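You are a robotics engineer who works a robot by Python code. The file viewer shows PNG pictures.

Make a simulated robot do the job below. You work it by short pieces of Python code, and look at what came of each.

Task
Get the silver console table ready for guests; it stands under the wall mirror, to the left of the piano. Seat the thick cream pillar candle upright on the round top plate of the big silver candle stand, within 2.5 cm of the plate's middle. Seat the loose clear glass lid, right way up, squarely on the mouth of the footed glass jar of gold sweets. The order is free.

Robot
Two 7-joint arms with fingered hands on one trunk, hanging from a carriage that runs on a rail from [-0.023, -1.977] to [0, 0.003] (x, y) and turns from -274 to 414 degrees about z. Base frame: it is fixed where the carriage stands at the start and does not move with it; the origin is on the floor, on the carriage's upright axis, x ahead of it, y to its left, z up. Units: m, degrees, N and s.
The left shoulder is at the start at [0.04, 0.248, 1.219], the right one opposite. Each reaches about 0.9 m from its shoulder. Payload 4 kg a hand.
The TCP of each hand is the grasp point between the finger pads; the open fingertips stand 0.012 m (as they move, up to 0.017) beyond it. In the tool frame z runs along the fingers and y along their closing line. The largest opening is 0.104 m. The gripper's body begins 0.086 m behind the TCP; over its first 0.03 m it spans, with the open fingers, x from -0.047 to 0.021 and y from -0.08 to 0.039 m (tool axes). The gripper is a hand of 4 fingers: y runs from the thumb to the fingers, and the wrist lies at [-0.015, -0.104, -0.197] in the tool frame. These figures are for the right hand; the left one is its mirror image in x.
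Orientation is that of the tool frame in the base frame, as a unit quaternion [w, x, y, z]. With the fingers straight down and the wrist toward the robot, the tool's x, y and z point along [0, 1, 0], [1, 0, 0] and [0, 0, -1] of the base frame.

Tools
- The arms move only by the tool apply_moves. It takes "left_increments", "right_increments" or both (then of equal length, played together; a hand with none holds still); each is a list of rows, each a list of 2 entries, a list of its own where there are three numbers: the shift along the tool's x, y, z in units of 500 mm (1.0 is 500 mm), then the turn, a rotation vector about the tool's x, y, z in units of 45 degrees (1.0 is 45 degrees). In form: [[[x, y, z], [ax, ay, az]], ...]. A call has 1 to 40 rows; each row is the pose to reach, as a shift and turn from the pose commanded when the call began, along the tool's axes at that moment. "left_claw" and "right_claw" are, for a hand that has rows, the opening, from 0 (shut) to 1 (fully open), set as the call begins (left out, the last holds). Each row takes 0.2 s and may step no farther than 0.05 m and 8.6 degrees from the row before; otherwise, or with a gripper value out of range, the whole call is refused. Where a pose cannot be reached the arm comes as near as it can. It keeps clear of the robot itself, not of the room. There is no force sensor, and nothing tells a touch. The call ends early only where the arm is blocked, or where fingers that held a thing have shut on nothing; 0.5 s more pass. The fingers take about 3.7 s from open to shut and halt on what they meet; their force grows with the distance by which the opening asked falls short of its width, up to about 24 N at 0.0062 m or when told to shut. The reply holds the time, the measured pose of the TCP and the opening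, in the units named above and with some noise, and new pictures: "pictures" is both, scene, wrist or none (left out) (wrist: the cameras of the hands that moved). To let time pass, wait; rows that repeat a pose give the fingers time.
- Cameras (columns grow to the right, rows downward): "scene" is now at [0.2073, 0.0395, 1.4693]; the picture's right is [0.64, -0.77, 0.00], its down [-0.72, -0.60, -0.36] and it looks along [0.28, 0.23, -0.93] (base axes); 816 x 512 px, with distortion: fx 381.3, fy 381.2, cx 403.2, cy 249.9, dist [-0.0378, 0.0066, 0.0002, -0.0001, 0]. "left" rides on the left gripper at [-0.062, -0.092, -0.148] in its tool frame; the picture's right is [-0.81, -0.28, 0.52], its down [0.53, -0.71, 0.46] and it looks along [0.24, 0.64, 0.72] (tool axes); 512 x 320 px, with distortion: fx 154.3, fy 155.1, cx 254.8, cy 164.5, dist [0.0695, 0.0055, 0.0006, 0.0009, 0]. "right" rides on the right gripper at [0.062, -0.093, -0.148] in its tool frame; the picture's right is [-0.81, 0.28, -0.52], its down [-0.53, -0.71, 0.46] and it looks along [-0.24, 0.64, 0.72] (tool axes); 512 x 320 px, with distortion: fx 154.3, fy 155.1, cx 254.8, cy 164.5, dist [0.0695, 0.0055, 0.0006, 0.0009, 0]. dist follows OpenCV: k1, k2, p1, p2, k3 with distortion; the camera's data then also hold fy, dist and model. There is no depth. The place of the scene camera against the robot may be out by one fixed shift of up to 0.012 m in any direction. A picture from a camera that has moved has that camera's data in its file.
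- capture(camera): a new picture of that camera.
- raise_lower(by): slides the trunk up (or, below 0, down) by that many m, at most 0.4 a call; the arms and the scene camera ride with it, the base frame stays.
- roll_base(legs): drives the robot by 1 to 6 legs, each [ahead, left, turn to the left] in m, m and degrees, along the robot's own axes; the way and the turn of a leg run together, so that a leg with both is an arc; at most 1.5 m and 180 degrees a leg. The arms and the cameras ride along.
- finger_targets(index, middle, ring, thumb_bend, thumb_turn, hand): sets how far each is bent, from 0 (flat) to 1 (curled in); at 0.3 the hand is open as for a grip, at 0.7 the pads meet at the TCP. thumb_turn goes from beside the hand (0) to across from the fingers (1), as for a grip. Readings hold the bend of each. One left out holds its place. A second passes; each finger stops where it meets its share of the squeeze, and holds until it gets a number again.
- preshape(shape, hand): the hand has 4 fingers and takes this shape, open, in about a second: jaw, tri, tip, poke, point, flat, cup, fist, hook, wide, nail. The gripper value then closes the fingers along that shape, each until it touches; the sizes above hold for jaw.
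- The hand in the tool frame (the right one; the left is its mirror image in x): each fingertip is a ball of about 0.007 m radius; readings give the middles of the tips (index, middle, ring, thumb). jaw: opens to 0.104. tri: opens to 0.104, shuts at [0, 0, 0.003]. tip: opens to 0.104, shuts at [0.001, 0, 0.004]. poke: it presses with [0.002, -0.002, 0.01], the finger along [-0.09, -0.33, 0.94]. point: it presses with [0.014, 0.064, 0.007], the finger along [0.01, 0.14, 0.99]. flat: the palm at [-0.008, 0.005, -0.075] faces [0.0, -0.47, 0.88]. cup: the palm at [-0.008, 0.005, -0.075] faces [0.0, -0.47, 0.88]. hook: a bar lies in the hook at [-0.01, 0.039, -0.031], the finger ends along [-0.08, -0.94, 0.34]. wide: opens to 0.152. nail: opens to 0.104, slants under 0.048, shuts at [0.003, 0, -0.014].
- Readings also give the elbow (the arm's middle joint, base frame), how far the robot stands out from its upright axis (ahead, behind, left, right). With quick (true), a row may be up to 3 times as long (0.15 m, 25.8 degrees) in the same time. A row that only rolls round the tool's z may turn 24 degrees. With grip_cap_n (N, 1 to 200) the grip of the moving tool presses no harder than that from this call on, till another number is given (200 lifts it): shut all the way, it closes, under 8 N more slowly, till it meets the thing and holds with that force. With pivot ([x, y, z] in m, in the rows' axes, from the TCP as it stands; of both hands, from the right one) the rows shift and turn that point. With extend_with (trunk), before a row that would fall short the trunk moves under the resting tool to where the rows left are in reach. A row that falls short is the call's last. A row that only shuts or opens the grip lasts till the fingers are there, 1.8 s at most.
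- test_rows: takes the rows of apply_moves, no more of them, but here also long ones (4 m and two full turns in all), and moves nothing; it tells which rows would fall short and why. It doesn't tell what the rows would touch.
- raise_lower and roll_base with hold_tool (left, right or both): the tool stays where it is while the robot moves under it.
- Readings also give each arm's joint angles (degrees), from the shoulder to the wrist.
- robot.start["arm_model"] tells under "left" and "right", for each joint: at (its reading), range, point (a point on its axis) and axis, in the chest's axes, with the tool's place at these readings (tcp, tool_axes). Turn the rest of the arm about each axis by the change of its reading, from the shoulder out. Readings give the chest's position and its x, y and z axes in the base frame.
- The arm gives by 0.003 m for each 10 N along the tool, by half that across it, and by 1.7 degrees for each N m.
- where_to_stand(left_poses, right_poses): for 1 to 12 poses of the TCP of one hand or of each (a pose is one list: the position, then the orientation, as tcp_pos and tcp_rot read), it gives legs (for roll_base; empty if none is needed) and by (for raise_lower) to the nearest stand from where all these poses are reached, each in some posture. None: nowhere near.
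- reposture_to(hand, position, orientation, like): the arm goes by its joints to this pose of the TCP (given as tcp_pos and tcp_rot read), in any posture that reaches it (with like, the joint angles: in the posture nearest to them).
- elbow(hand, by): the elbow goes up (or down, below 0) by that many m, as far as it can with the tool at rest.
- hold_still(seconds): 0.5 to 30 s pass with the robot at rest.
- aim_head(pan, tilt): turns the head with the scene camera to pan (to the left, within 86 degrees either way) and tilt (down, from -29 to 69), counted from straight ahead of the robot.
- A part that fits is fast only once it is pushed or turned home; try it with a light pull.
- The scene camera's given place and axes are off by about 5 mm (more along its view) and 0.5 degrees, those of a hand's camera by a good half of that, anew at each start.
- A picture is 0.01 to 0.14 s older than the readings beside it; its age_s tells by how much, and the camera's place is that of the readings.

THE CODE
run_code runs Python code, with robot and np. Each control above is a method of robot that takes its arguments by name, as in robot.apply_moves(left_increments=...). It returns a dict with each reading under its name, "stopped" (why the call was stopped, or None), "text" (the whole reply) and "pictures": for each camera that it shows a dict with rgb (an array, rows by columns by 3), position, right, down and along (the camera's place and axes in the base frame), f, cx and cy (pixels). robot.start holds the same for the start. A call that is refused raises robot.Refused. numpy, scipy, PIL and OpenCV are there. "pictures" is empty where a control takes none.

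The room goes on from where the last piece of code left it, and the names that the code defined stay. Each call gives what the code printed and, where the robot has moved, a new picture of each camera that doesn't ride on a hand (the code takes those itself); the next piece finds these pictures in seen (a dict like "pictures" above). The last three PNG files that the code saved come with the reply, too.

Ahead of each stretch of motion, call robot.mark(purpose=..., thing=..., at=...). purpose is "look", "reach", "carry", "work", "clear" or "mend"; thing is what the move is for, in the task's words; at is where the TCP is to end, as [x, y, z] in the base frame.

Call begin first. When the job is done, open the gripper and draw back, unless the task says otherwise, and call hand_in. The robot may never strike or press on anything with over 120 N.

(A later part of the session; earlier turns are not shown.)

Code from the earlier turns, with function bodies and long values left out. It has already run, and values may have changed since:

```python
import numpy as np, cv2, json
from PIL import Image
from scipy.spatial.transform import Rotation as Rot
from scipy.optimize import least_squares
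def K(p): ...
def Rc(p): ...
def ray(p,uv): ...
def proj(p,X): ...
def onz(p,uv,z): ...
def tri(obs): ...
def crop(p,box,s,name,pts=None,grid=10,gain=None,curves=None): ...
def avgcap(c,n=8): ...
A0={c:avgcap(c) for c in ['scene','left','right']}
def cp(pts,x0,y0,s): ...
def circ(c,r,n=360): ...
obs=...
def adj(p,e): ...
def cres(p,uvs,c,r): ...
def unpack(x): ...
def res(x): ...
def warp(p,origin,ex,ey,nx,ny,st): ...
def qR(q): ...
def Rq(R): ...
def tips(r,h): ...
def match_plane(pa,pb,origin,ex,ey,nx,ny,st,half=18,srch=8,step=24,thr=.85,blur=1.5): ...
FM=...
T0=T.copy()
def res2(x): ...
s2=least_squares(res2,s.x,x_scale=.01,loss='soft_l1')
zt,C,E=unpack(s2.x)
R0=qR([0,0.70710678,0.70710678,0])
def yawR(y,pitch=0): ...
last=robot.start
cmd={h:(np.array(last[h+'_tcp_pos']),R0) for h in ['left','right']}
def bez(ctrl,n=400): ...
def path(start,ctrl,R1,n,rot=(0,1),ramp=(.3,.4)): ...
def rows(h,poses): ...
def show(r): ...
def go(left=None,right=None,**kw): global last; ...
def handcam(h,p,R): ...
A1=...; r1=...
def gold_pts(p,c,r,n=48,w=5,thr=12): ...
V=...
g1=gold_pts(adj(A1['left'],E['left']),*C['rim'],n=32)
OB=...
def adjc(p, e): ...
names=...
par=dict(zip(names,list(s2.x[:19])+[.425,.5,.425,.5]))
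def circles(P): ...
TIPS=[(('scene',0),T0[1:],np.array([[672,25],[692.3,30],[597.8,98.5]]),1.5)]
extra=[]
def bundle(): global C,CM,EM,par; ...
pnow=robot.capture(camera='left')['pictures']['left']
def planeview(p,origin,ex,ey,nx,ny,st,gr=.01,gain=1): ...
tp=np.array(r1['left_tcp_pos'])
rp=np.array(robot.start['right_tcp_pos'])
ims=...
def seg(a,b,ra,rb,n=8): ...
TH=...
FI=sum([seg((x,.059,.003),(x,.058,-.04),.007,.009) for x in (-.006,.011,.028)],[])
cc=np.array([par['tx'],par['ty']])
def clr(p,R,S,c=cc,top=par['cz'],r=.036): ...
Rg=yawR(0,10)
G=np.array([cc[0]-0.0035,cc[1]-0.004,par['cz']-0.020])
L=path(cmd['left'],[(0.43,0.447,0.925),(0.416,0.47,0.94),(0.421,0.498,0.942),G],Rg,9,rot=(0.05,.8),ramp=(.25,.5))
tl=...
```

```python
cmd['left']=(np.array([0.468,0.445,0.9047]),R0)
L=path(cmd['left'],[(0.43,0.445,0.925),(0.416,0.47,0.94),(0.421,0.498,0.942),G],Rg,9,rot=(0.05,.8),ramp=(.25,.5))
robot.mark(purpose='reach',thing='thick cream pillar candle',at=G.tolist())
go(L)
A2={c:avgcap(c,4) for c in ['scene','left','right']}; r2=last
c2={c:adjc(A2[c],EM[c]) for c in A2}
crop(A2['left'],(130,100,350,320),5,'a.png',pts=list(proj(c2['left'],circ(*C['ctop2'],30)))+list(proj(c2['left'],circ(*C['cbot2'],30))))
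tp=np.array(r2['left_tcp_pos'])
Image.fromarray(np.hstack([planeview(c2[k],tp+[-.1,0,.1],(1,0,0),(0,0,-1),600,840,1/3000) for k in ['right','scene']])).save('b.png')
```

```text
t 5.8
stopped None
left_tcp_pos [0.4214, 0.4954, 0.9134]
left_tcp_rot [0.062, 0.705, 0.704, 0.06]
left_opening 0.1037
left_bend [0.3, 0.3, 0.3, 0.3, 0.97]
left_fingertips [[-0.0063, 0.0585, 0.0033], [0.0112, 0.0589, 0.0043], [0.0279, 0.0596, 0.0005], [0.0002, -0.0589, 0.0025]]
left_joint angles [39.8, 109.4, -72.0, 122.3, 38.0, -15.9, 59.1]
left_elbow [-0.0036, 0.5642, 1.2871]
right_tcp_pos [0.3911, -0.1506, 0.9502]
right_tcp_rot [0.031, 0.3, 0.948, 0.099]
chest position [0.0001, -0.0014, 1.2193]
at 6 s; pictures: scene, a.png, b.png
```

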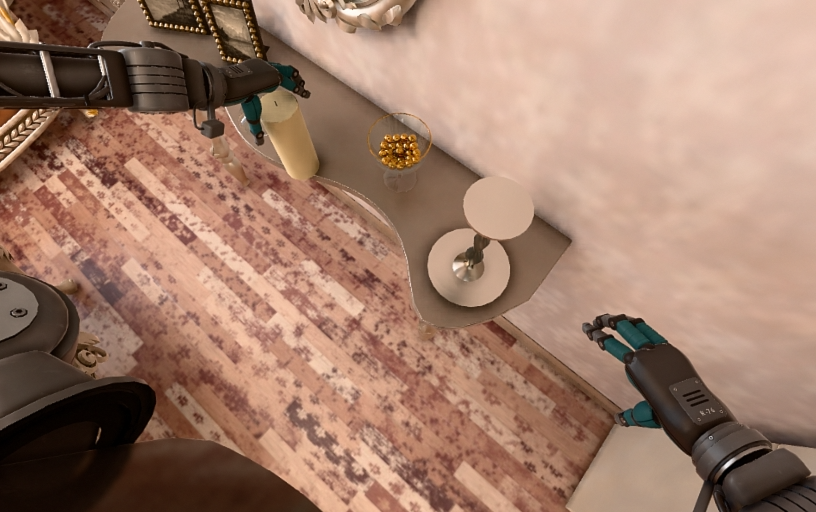

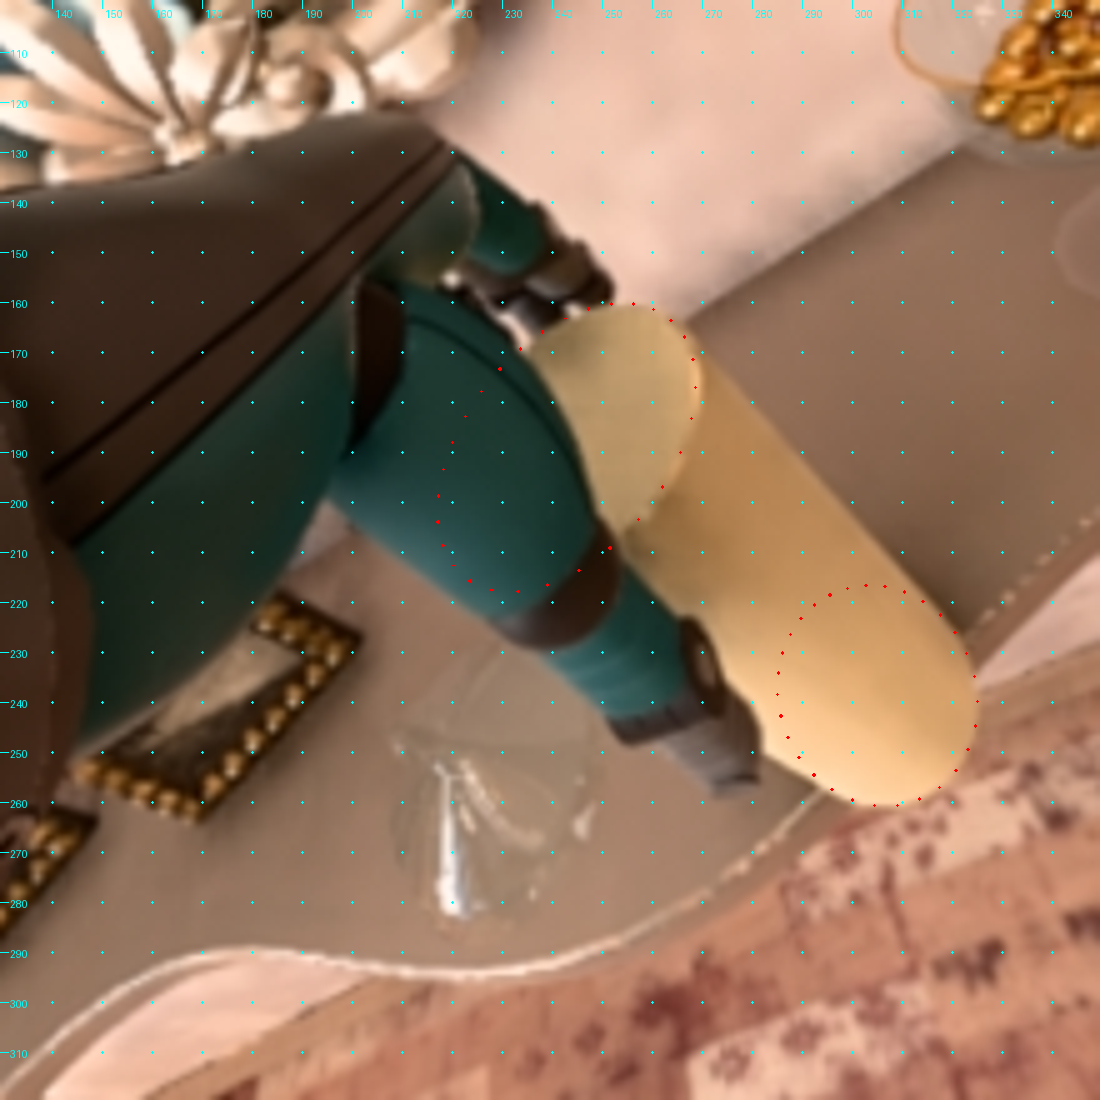

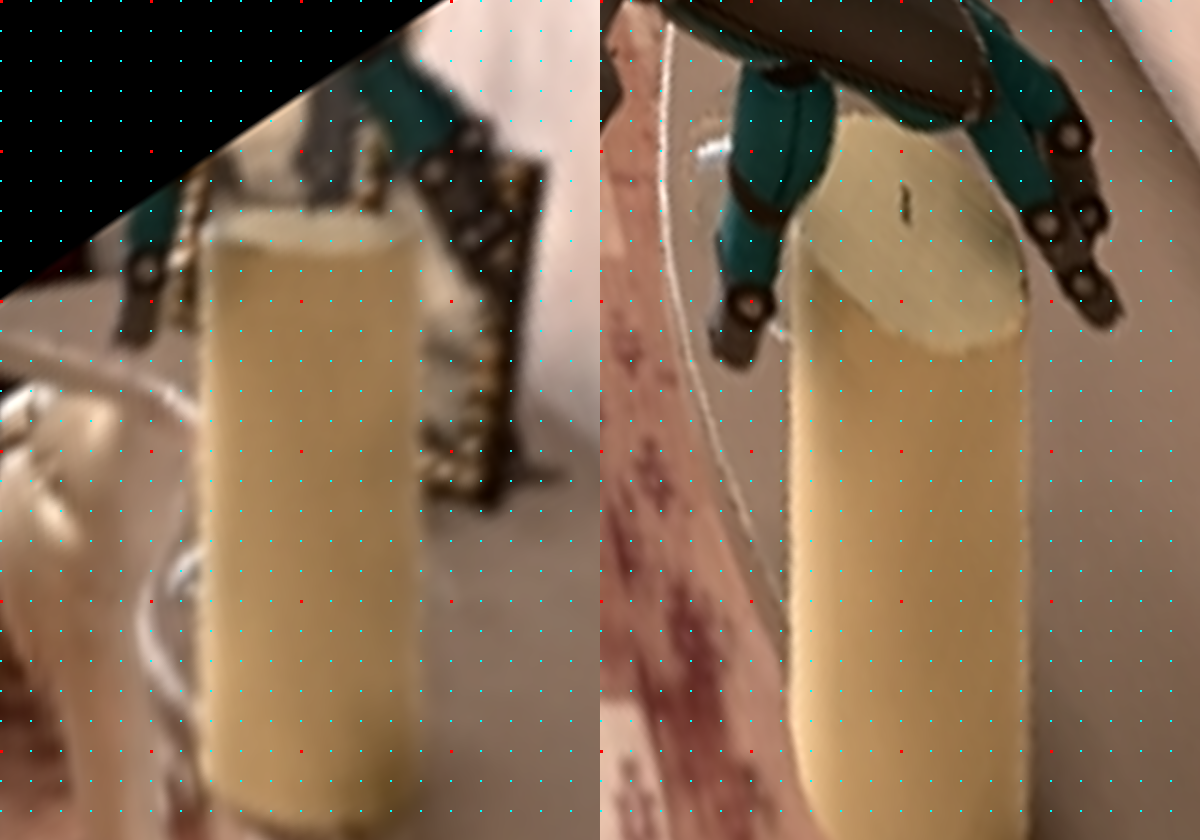

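```python
Rg=yawR(0,4); G=np.array([0.4248,0.4962,0.9155])
L=path(cmd['left'],[G],Rg,2,ramp=(.5,.5))
print([(clr(p,R,TH),clr(p,R,FI)) for p,R in L])
L+= [L[-1]]*7
robot.mark(purpose='reach',thing='thick cream pillar candle',at=G.tolist())
go(L,left_claw=0.0)
print(last['text'])
A3={c:avgcap(c,4) for c in ['scene','left','right']}; r3=last
c3={c:adjc(A3[c],EM[c]) for c in A3}
crop(A3['left'],(130,100,350,320),5,'a.png',pts=list(proj(c3['left'],circ(*C['ctop2'],30)))+list(proj(c3['left'],circ(*C['cbot2'],30))))
Image.fromarray(np.hstack([planeview(c3[k],tp+[-.1,0,.1],(1,0,0),(0,0,-1),600,900,1/3000) for k in ['right','scene']])).save('b.png')
crop(A2['left'],(195,220,265,295),14,'c.png',gain=4)
```

```text
[(np.float64(0.005181113682023428), np.float64(0.01105114347504212)), (np.float64(0.0034588589749504368), np.float64(0.013345225243975963))]
t 8.3
stopped None
left_tcp_pos [0.425, 0.4967, 0.9153]
left_tcp_rot [0.022, 0.706, 0.707, 0.023]
left_opening 0.0652
left_bend [0.47, 0.46, 0.5, 0.44, 0.99]
left_fingertips [[-0.0068, 0.0371, 0.0039], [0.0121, 0.038, 0.0032], [0.0276, 0.0327, -0.0003], [0.0, -0.0416, 0.0035]]
left_joint angles [26.3, 109.4, -57.2, 119.9, 58.6, -19.5, 43.6]
left_elbow [0.0163, 0.5627, 1.2994]
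right_tcp_pos [0.3901, -0.1508, 0.9511]
right_tcp_rot [0.031, 0.3, 0.948, 0.099]
chest position [-0.0001, -0.0014, 1.2193]
t: 8.3
left_tcp_pos: [0.425, 0.4967, 0.9153]
left_tcp_rot: [0.022, 0.706, 0.707, 0.023]
left_opening: 0.0652
left_shape: jaw
left_bend: [0.47, 0.46, 0.5, 0.44, 0.99]
left_fingertips: [[-0.0068, 0.0371, 0.0039], [0.0121, 0.038, 0.0032], [0.0276, 0.0327, -0.0003], [0.0, -0.0416, 0.0035]]
left_joint angles: [26.3, 109.4, -57.2, 119.9, 58.6, -19.5, 43.6]
left_elbow: [0.0163, 0.5627, 1.2994]
right_tcp_pos: [0.3901, -0.1508, 0.9511]
right_tcp_rot: [0.031, 0.3, 0.948, 0.099]
right_opening: 0.1038
right_shape: jaw
right_bend: [0.3, 0.3, 0.3, 0.3, 0.97]
right_fingertips: [[0.0055, 0.0584, 0.0023], [-0.0112, 0.0588, 0.0034], [-0.0287, 0.0588, -0.0007], [-0.0008, -0.0591, 0.0015]]
right_joint angles: [75.7, 79.5, -95.1, 138.6, -114.9, 30.9, -168.7]
right_elbow: [0.1249, -0.5609, 1.1927]
left joints allow a turn about the tool's z of: [0.0, -140.0]
trunk travel left (down, up): [-0.341, 0.422]
robot x, y, heading: [0.0012, 0.0026, -0.0]
stands out: [0.492, 0.094, 0.63, 0.63]
chest position: [-0.0001, -0.0014, 1.2193]
chest axes: [[1.0, 0.0, -0.0002], [0.0, 1.0, -0.0001], [0.0002, 0.0001, 1.0]]
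head pan, tilt: [39.9, 68.8]
at 8 s; pictures: scene, a.png, b.png, c.png
```

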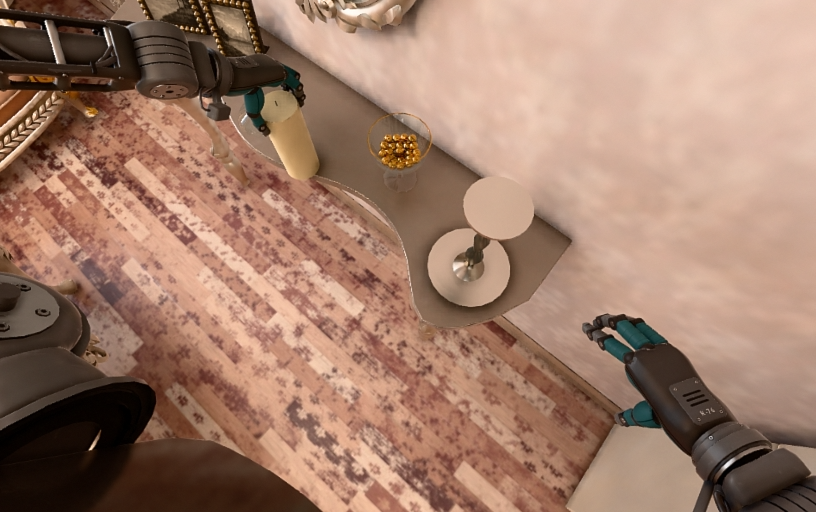

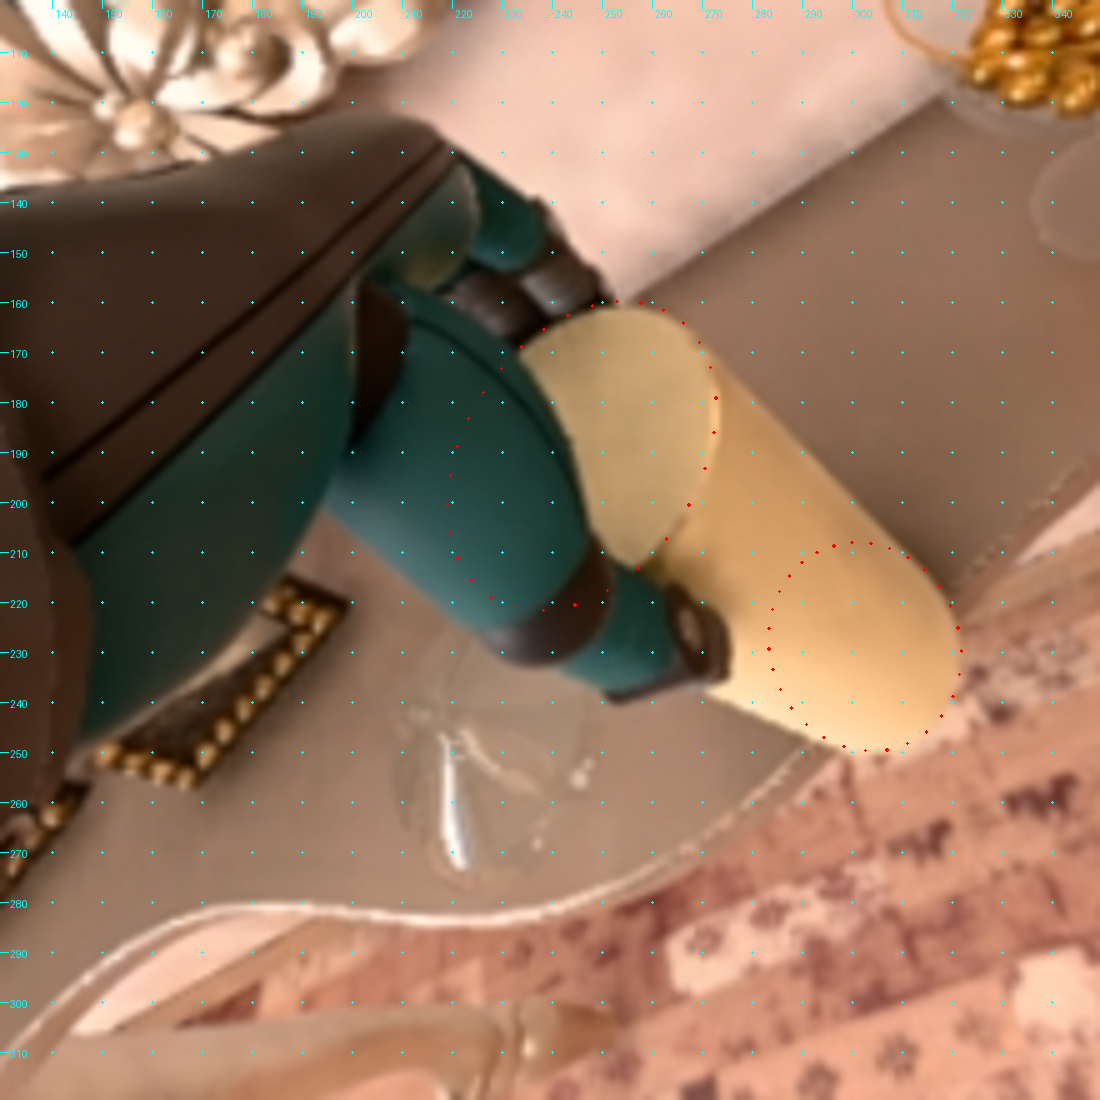

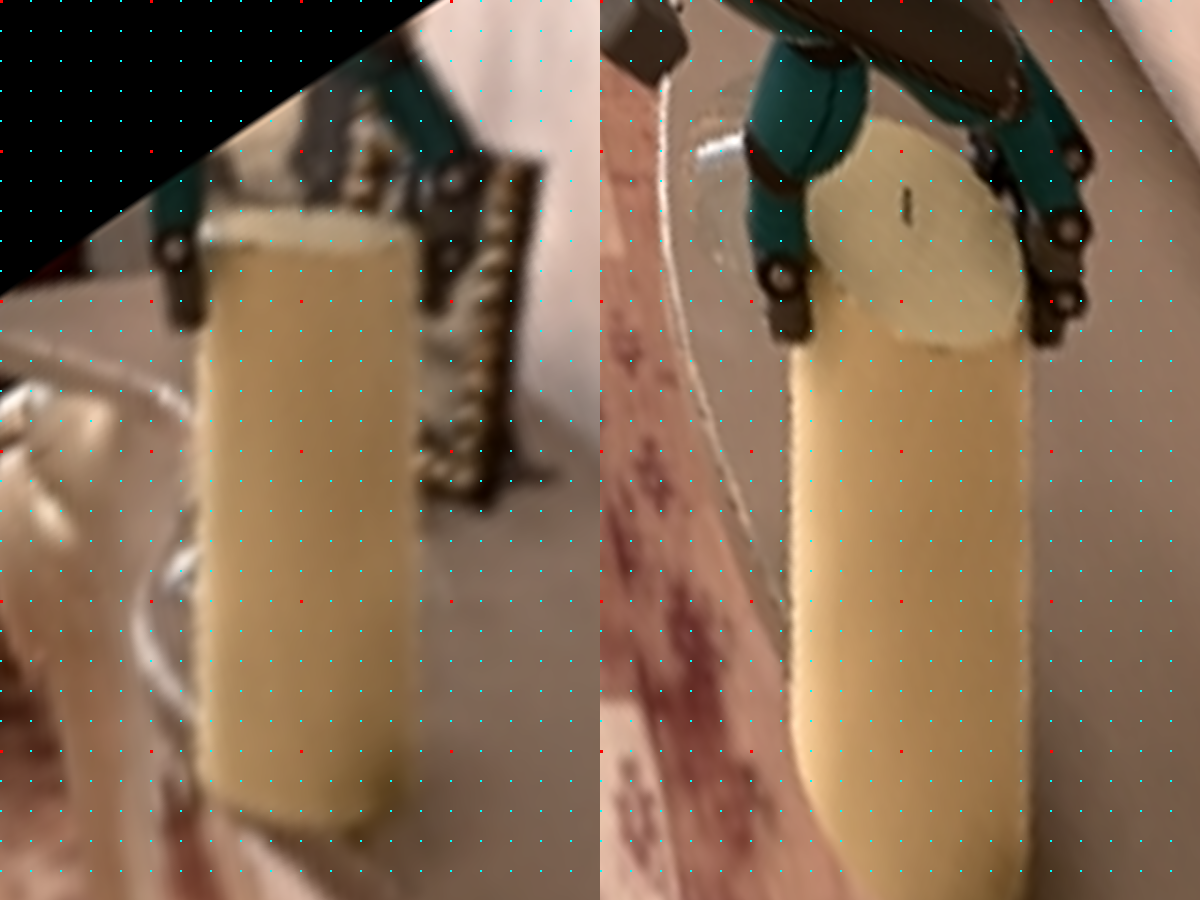

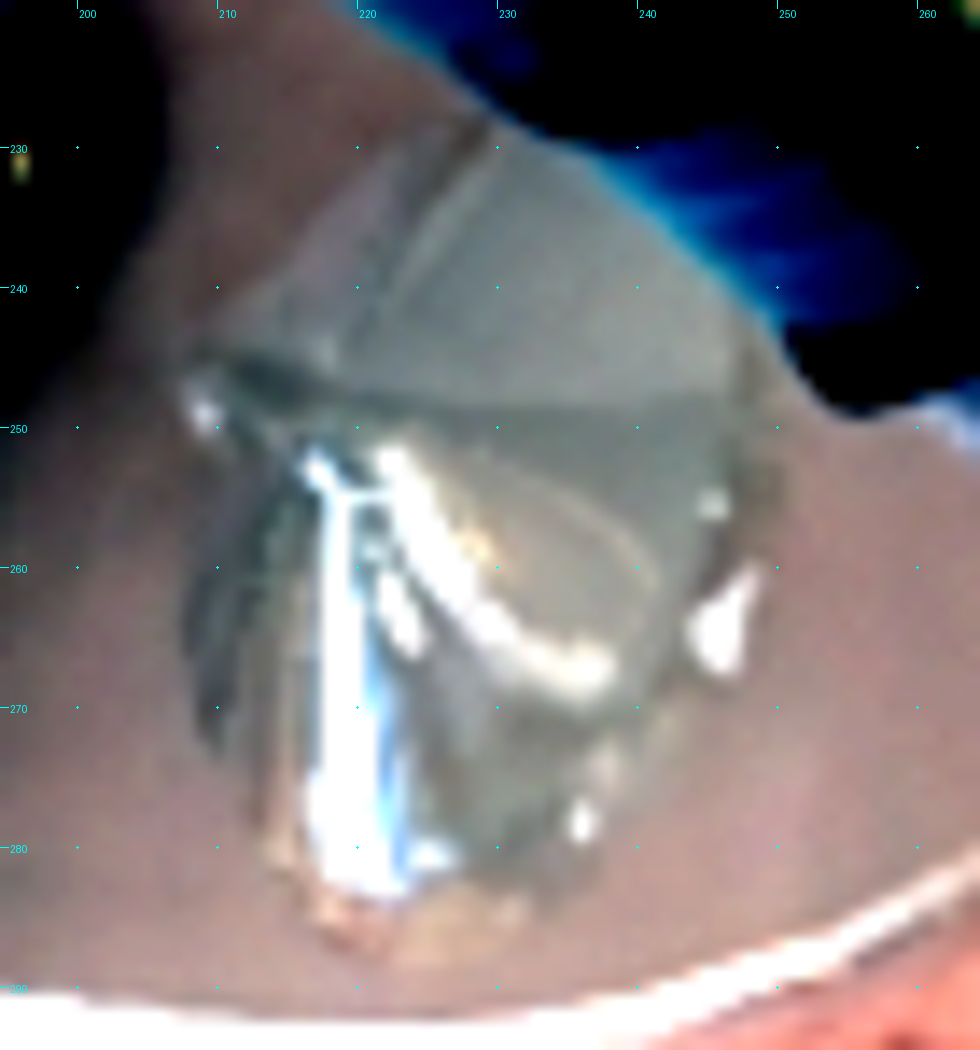

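```python
robot.mark(purpose='carry',thing='thick cream pillar candle',at=[0.459,0.081,1.181])
L=path(cmd['left'],[G+[0,0,.02],G+[.018,-.003,.04]],Rg,5,ramp=(.5,.4))
go(L)
A4={c:avgcap(c,4) for c in ['scene','left','right']}; r4=last
c4={c:adjc(A4[c],EM[c]) for c in A4}
crop(A4['left'],(130,100,350,320),5,'a.png',pts=list(proj(c3['left'],circ(*C['ctop2'],30)))+list(proj(c3['left'],circ(*C['cbot2'],30))))
tp=np.array(last['left_tcp_pos'])
Image.fromarray(np.hstack([planeview(c4[k],tp+[-.1,0,.1],(1,0,0),(0,0,-1),600,900,1/3000) for k in ['right','scene']])).save('b.png')
```

```text
t 9.8
stopped None
left_tcp_pos [0.4447, 0.4938, 0.9573]
left_tcp_rot [0.024, 0.706, 0.708, 0.024]
left_opening 0.0651
left_bend [0.47, 0.46, 0.5, 0.44, 0.99]
left_fingertips [[-0.0068, 0.0371, 0.0039], [0.0121, 0.038, 0.0032], [0.0276, 0.0327, -0.0003], [-0.0006, -0.0423, 0.0038]]
left_joint angles [24.1, 110.8, -48.5, 119.4, 71.3, -23.4, 34.9]
left_elbow [0.0197, 0.5614, 1.3127]
right_tcp_pos [0.39, -0.1512, 0.9512]
right_tcp_rot [0.031, 0.3, 0.948, 0.099]
chest position [-0.0001, -0.0017, 1.2192]
at 10 s; pictures: scene, a.png, b.png
```

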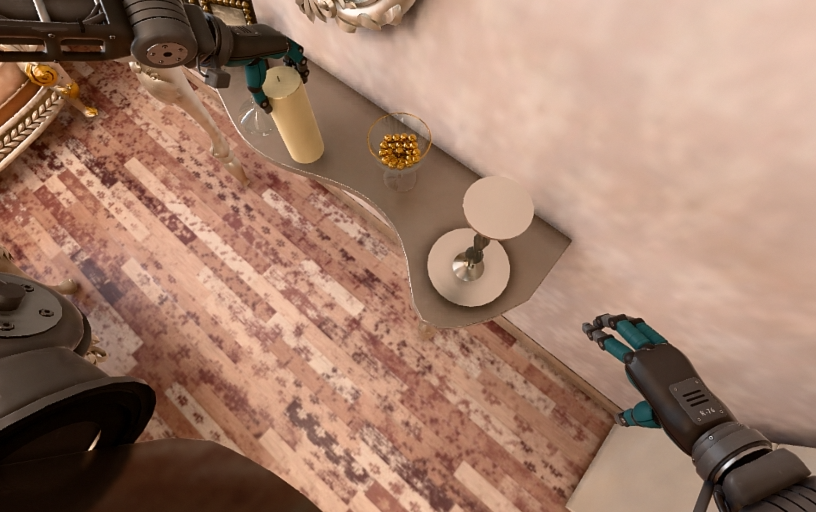

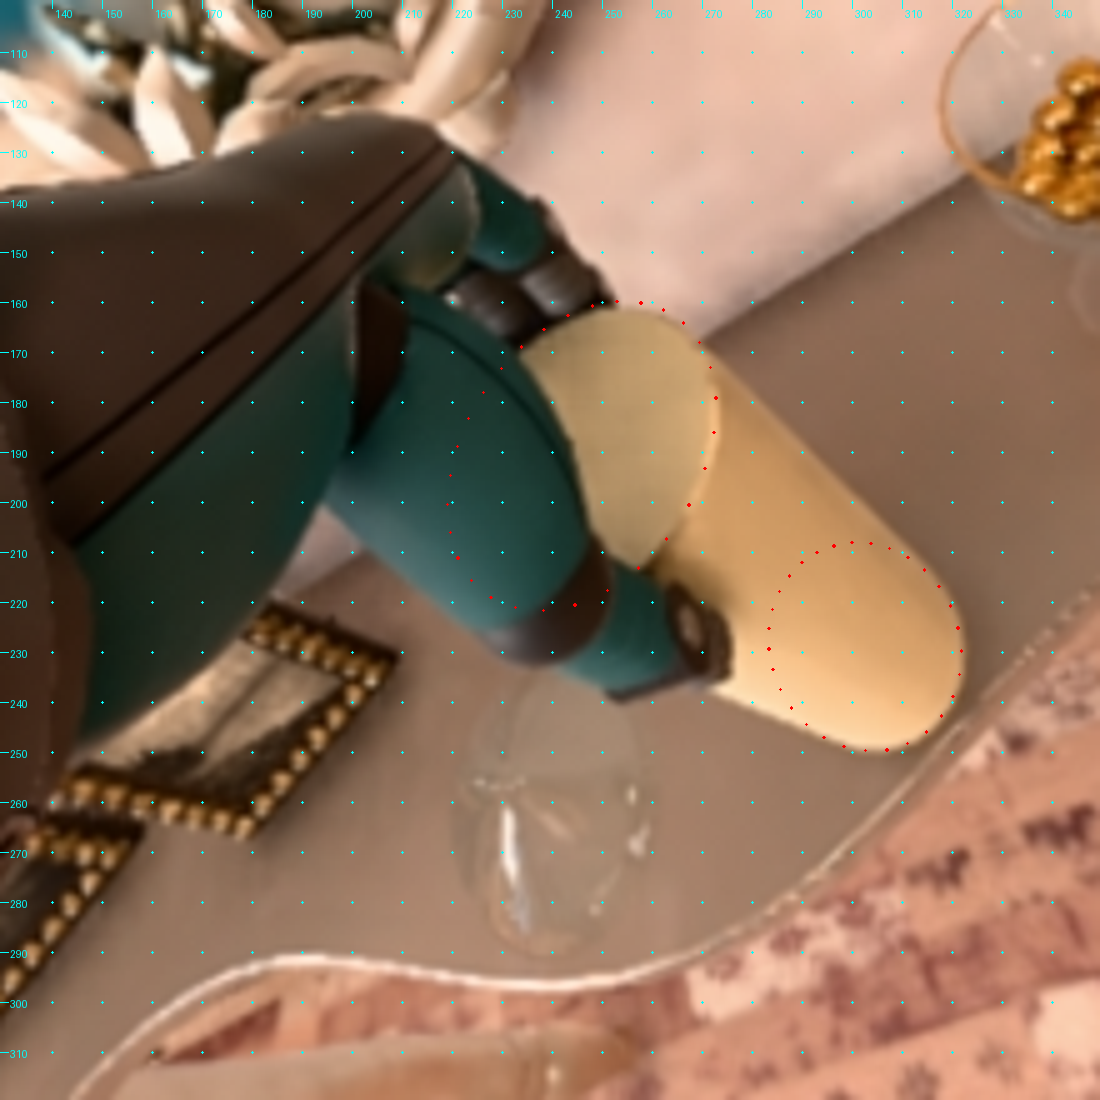

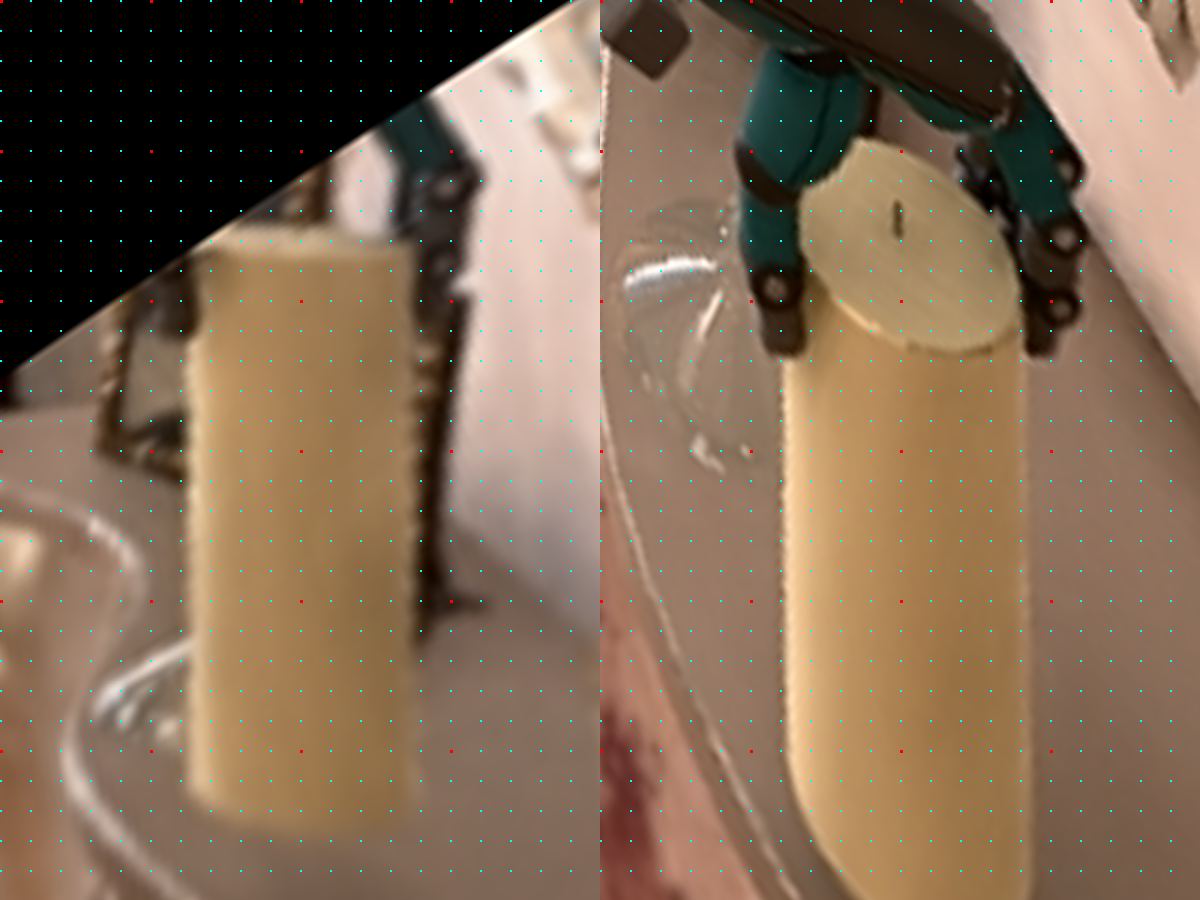

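```python
off=Rg.inv().apply(np.array([cc[0],cc[1],par['zt']])-G)   # candle's bottom middle in the tool frame
Rp=yawR(-25,4); Pp=C['plate'][0]-Rp.apply(off); print(off,Pp)
L=path(cmd['left'],[(0.46,0.49,1.17),(0.46,0.33,1.26),(Pp[0],Pp[1]+.02,1.27),Pp+[0,0,.018]],Rp,19,rot=(.1,.9),ramp=(.25,.45))
print(np.array([p+R.apply(off) for p,R in L]))
t=robot.test_rows(left_increments=rows('left',L))['text']; print(t)
if 'fall short' not in t:
    robot.mark(purpose='carry',thing='thick cream pillar candle',at=Pp.tolist())
    go(L)
    A5={c:avgcap(c,4) for c in ['scene','left','right']}; r5=last
    c5={c:adjc(A5[c],EM[c]) for c in A5}
    B=np.array(last['left_tcp_pos'])+qR(last['left_tcp_rot']).apply(off); print(B)
    ov=lambda k:list(proj(c5[k],circ(*C['plate'],30)))+list(proj(c5[k],circ(B,.036,30)))
    crop(A5['left'],(200,140,380,300),6,'a.png',pts=ov('left'))
    crop(A5['right'],(210,0,330,120),8,'b.png',pts=ov('right'))
    crop(A5['scene'],(420,60,620,280),5,'c.png',pts=ov('scene'))
```

```text
[ 0.0039 -0.0109  0.1645] [0.4581 0.0811 1.1808]
[[0.4439 0.4969 0.7974]
 [0.4455 0.4957 0.817 ]
 [0.4477 0.4917 0.8471]
 [0.4505 0.4824 0.8838]
 [0.4531 0.4665 0.9218]
 [0.4553 0.4445 0.9568]
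 [0.457  0.417  0.9876]
 [0.4583 0.3849 1.0138]
 [0.4593 0.3494 1.0353]
 [0.4599 0.3115 1.052 ]
 [0.4603 0.272  1.0644]
 [0.4605 0.232  1.0721]
 [0.4606 0.1936 1.0752]
 [0.4606 0.1585 1.0738]
 [0.4605 0.1285 1.0681]
 [0.4604 0.1056 1.0586]
 [0.4603 0.0915 1.0471]
 [0.4603 0.0856 1.0375]
 [0.4603 0.0844 1.0339]]
every row is in reach
left fingertips at the last pose, as now bent (base frame): [[0.489, 0.06, 1.198], [0.498, 0.076, 1.198], [0.499, 0.092, 1.202], [0.42, 0.098, 1.193]]
t 14.0
stopped None
left_tcp_pos [0.4588, 0.0819, 1.1995]
left_tcp_rot [0.029, 0.842, 0.538, 0.018]
left_opening 0.0651
left_bend [0.47, 0.46, 0.5, 0.44, 0.99]
left_fingertips [[-0.0068, 0.0371, 0.0039], [0.0116, 0.0384, 0.0039], [0.0276, 0.0327, -0.0003], [-0.0006, -0.0423, 0.0038]]
left_joint angles [-26.6, 139.6, 52.5, 123.2, 101.2, -47.7, 52.7]
left_elbow [0.1756, 0.4428, 1.4461]
right_tcp_pos [0.39, -0.1508, 0.9512]
right_tcp_rot [0.031, 0.3, 0.948, 0.099]
chest position [-0.0002, -0.0013, 1.2193]
[0.4607 0.0851 1.0346]
at 14 s; pictures: scene, a.png, b.png, c.png
```

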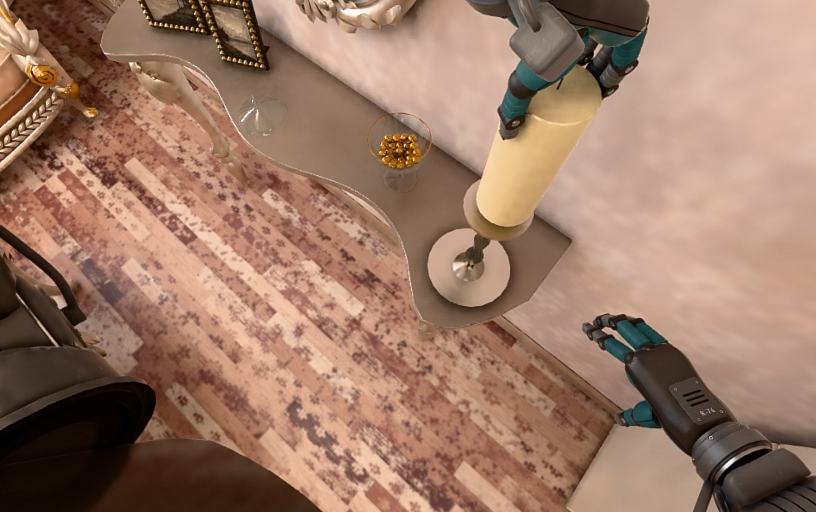

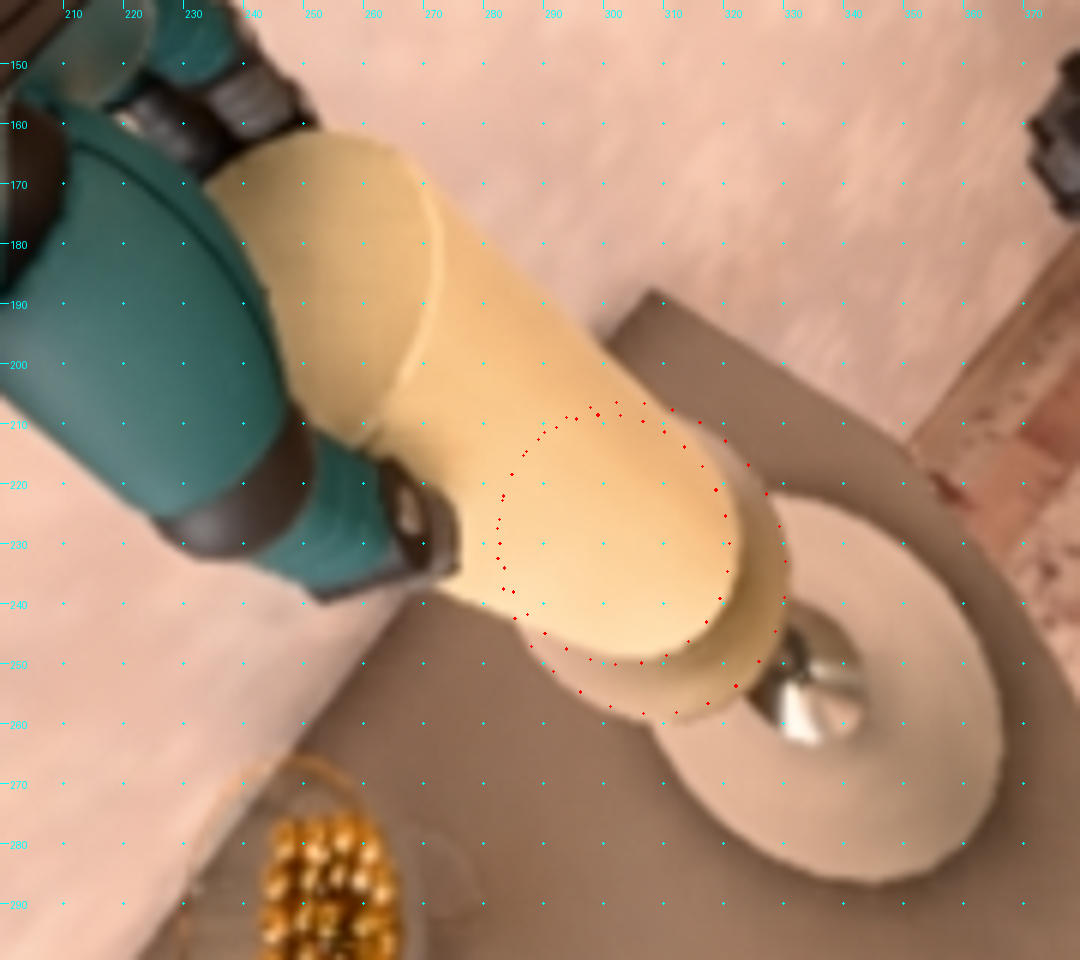

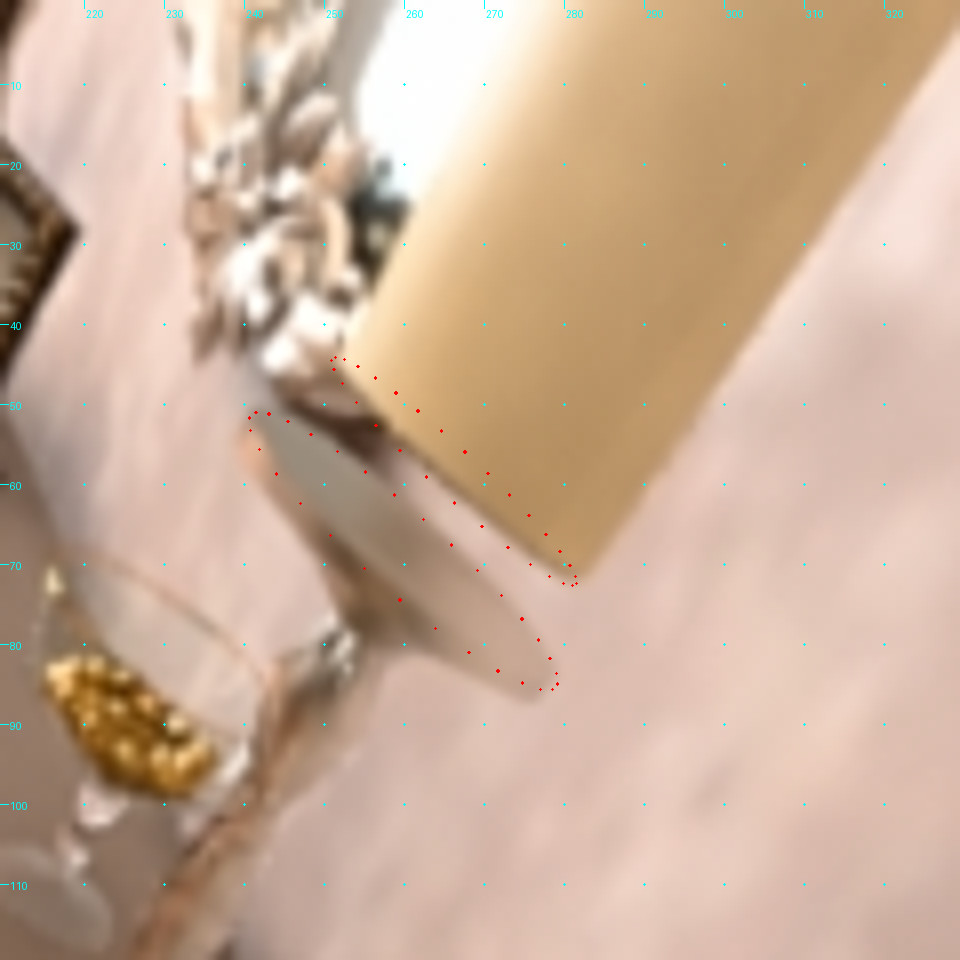

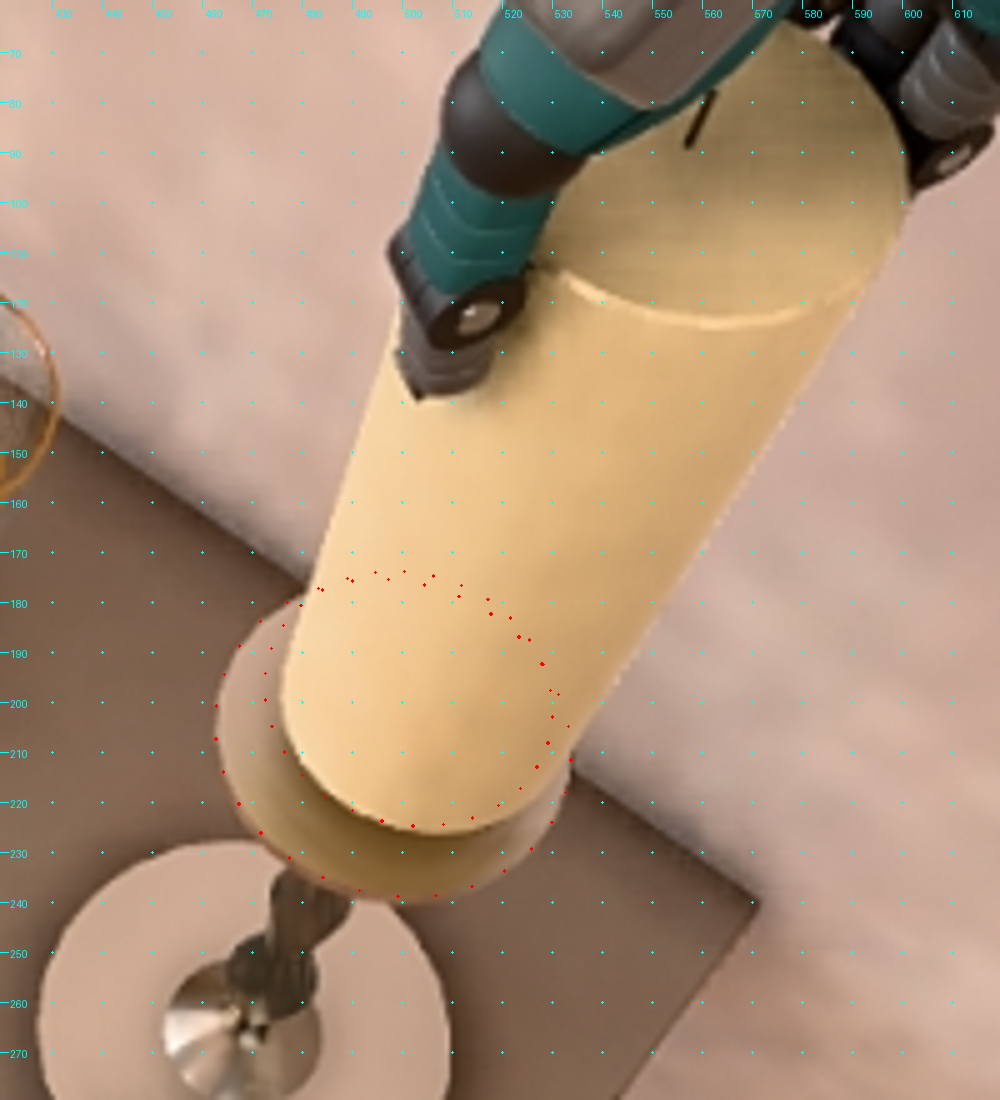

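```python
import inspect
def bundle(sp=.001,sr=.2):
    global par,CM,EM,C
    names=list(par); vk=[k for k in V if k[0]!='scene']; N=len(names)
    def un(x):
        P=dict(zip(names,x[:N])); EM={c:x[N+6*i:N+6*i+6] for i,c in enumerate(['scene','left','right'])}
        EV={k:x[N+18+6*i:N+24+6*i] for i,k in enumerate(vk)}
        return P,EM,EV,{k:adjc(V[k],EM[k[0]]+EV.get(k,0)) for k in V}
    def f(x):
        P,EM,EV,cm=un(x); Cs=allc(P); o=[]
        for k,v,uv in OB: o+=list(cres(cm[v],uv,*Cs[k])/.5)
        for c in FM:
            o+=list(((proj(cm[c,0],onzs(cm['scene',0],[m[0] for m in FM[c][::2]],0))-np.array([m[1] for m in FM[c][::2]]))/.3).ravel())
        for v,X,uv,sg in TIPS: o+=list(((proj(cm[v],X)-uv)/sg).ravel())
        for e in extra: o+=list(e(P,cm))
        o+=list(EM['scene'][:3]/[.007,.007,.01])+list(EM['scene'][3:]/np.radians(.4))
        for c in ['left','right']: o+=list(EM[c][:3]/[.002,.002,.003])+list(EM[c][3:]/np.radians(.25))
        for k in EV: o+=list(EV[k][:3]/sp)+list(EV[k][3:]/np.radians(sr))
        return o
    s=least_squares(f,np.r_[[par[n] for n in names],np.zeros(18+6*len(vk))],x_scale=.01,loss='soft_l1',max_nfev=25)
    par,EM,EV,CM=un(s.x); C=allc(par); sd=np.sqrt(np.diag(np.linalg.pinv(s.jac.T@s.jac)))
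    print('rms',np.sqrt(np.mean(s.fun**2))); print({n:(round(float(par[n]),4),round(float(d),4)) for n,d in zip(names,sd)})
    for k in EM: print(k,EM[k][:3],np.degrees(EM[k][3:]))
def onzs(p,uvs,z):
    n=cv2.undistortPointsIter(np.array(uvs,float)[:,None],K(p),np.array(p['dist']),None,None,(3,100,1e-9))[:,0]
    d=np.c_[n,np.ones(len(n))]@Rc(p).T; o=np.array(p['position']); return o+d*((z-o[2])/d[:,2])[:,None]
def cres(p,uvs,c,r):
    uvs=np.array(uvs); q=proj(p,circ(c,r,120)); a=q; b=np.roll(q,-1,0); m=(a+b)/2
    i=np.linalg.norm(uvs[:,None]-m[None],axis=2).argmin(1); t=b[i]-a[i]; t/=np.linalg.norm(t,axis=1)[:,None]; d=uvs-a[i]
    return d[:,0]*t[:,1]-d[:,1]*t[:,0]
XC={}
def allc(P):
    Cs=circles(P)
    for k,fn in XC.items(): c,r=fn(P); Cs[k]=(np.array(c),r)
    return Cs
V['left',5]=A5['left']
par.update(b5x=.462,b5y=.082,b5z=1.034,t5x=.461,t5y=.085)
XC['b5']=lambda P:((P['b5x'],P['b5y'],P['b5z']),P['cr']); XC['t5']=lambda P:((P['t5x'],P['t5y'],P['b5z']+P['cz']-P['zt']),P['cr'])
OB+=[('b5',('left',5),cp([(722,475),(742,535),(728,600),(690,642),(635,657),(580,645)],200,140,6)),
('t5',('left',5),cp([(215,175),(270,140),(330,129),(395,148),(432,200),(441,260),(425,335),(390,400)],200,140,6)),
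('plate',('left',5),cp([(730,445),(772,495),(791,570),(780,640),(735,700),(670,724),(600,710),(545,670)],200,140,6)),
('foot',('left',5),cp([(800,495),(880,527),(955,605),(1000,710),(990,810),(940,868),(870,885),(780,860),(700,800),(660,740)],200,140,6)),
('b5',('right',1),cp([(370,398),(420,448),(480,503),(540,555),(585,582)],210,0,8)),
('b5',('scene',0),cp([(281,700),(295,755),(340,803),(400,830),(450,834),(510,817),(555,775)],420,60,5)),
('t5',('scene',0),cp([(570,277),(640,312),(720,325),(800,312),(865,278),(908,195),(900,130),(860,70),(810,35)],420,60,5))]
bundle()
```

```text
rms 0.7110223173026942
{'zt': (0.75, 0.002), 'jx': (0.5371, 0.0019), 'jy': (0.3163, 0.0011), 'jz': (0.8852, 0.0018), 'jr': (0.0573, 0.0003), 'px': (0.4616, 0.0016), 'py': (0.0844, 0.0008), 'pz': (1.0145, 0.0014), 'pr': (0.0462, 0.0002), 'fz': (0.7746, 0.0018), 'fr': (0.0783, 0.0003), 'cx': (0.4685, 0.002), 'cy': (0.4494, 0.0014), 'cz': (0.9335, 0.0017), 'cr': (0.0359, 0.0002), 'jfr': (0.0357, 0.0005), 'lx': (0.4637, 0.0024), 'ly': (0.6657, 0.0021), 'lr': (0.0593, 0.0005), 'tx': (0.4269, 0.002), 'ty': (0.5002, 0.0016), 'bx': (0.4266, 0.0021), 'by': (0.4991, 0.0016), 'b5x': (0.4616, 0.0016), 'b5y': (0.0805, 0.0008), 'b5z': (1.0362, 0.0014), 't5x': (0.4614, 0.0018), 't5y': (0.0844, 0.0008)}
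scene [0.0046 0.0094 0.0116] [-0.3093  0.0996  0.2193]
left [-0.0003  0.0013  0.0006] [ 0.2757 -0.004   0.1029]
right [-0.0004 -0.0011 -0.0012] [-0.2396 -0.0128 -0.1013]
at 14 s; pictures: none, as the robot has not moved
```

```python
p,R=cmd['left']
Rp2=Rot.from_euler('x',1.1,degrees=True)*R
Pp2=p+np.array([0,0.0004,-0.0225])
robot.mark(purpose='carry',thing='thick cream pillar candle',at=Pp2.tolist())
go(path(cmd['left'],[Pp2],Rp2,6,rot=(0,.7),ramp=(.25,.7)))
A6={c:avgcap(c,4) for c in ['scene','left','right']}; r6=last
c6={'scene':CM['scene',0],'right':CM['right',1],'left':adjc(A6['left'],EM['left'])}
ov=lambda k:list(proj(c6[k],circ(*C['plate'],30)))+list(proj(c6[k],circ(C['plate'][0],.036,30)))+list(proj(c6[k],circ(C['plate'][0]+[0,0,.1835],.036,30)))
crop(A6['left'],(200,140,380,300),5,'a.png',pts=ov('left'))
crop(A6['right'],(210,0,330,120),7,'b.png',pts=ov('right'))
crop(A6['scene'],(420,60,620,280),4,'c.png',pts=ov('scene'))
```

```text
t 15.6
stopped None
left_tcp_pos [0.4587, 0.0806, 1.1796]
left_tcp_rot [0.025, 0.842, 0.538, 0.022]
left_opening 0.0613
left_bend [0.47, 0.46, 0.5, 0.48, 0.99]
left_fingertips [[-0.0068, 0.0371, 0.0037], [0.0098, 0.0374, 0.005], [0.0276, 0.0327, -0.0003], [0.0, -0.0416, 0.0025]]
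left_joint angles [-31.9, 137.8, 55.8, 124.9, 94.9, -50.0, 56.2]
left_elbow [0.1901, 0.4481, 1.431]
right_tcp_pos [0.3904, -0.1509, 0.951]
right_tcp_rot [0.031, 0.3, 0.948, 0.099]
chest position [0.0002, -0.0014, 1.2196]
at 16 s; pictures: scene, a.png, b.png, c.png
```

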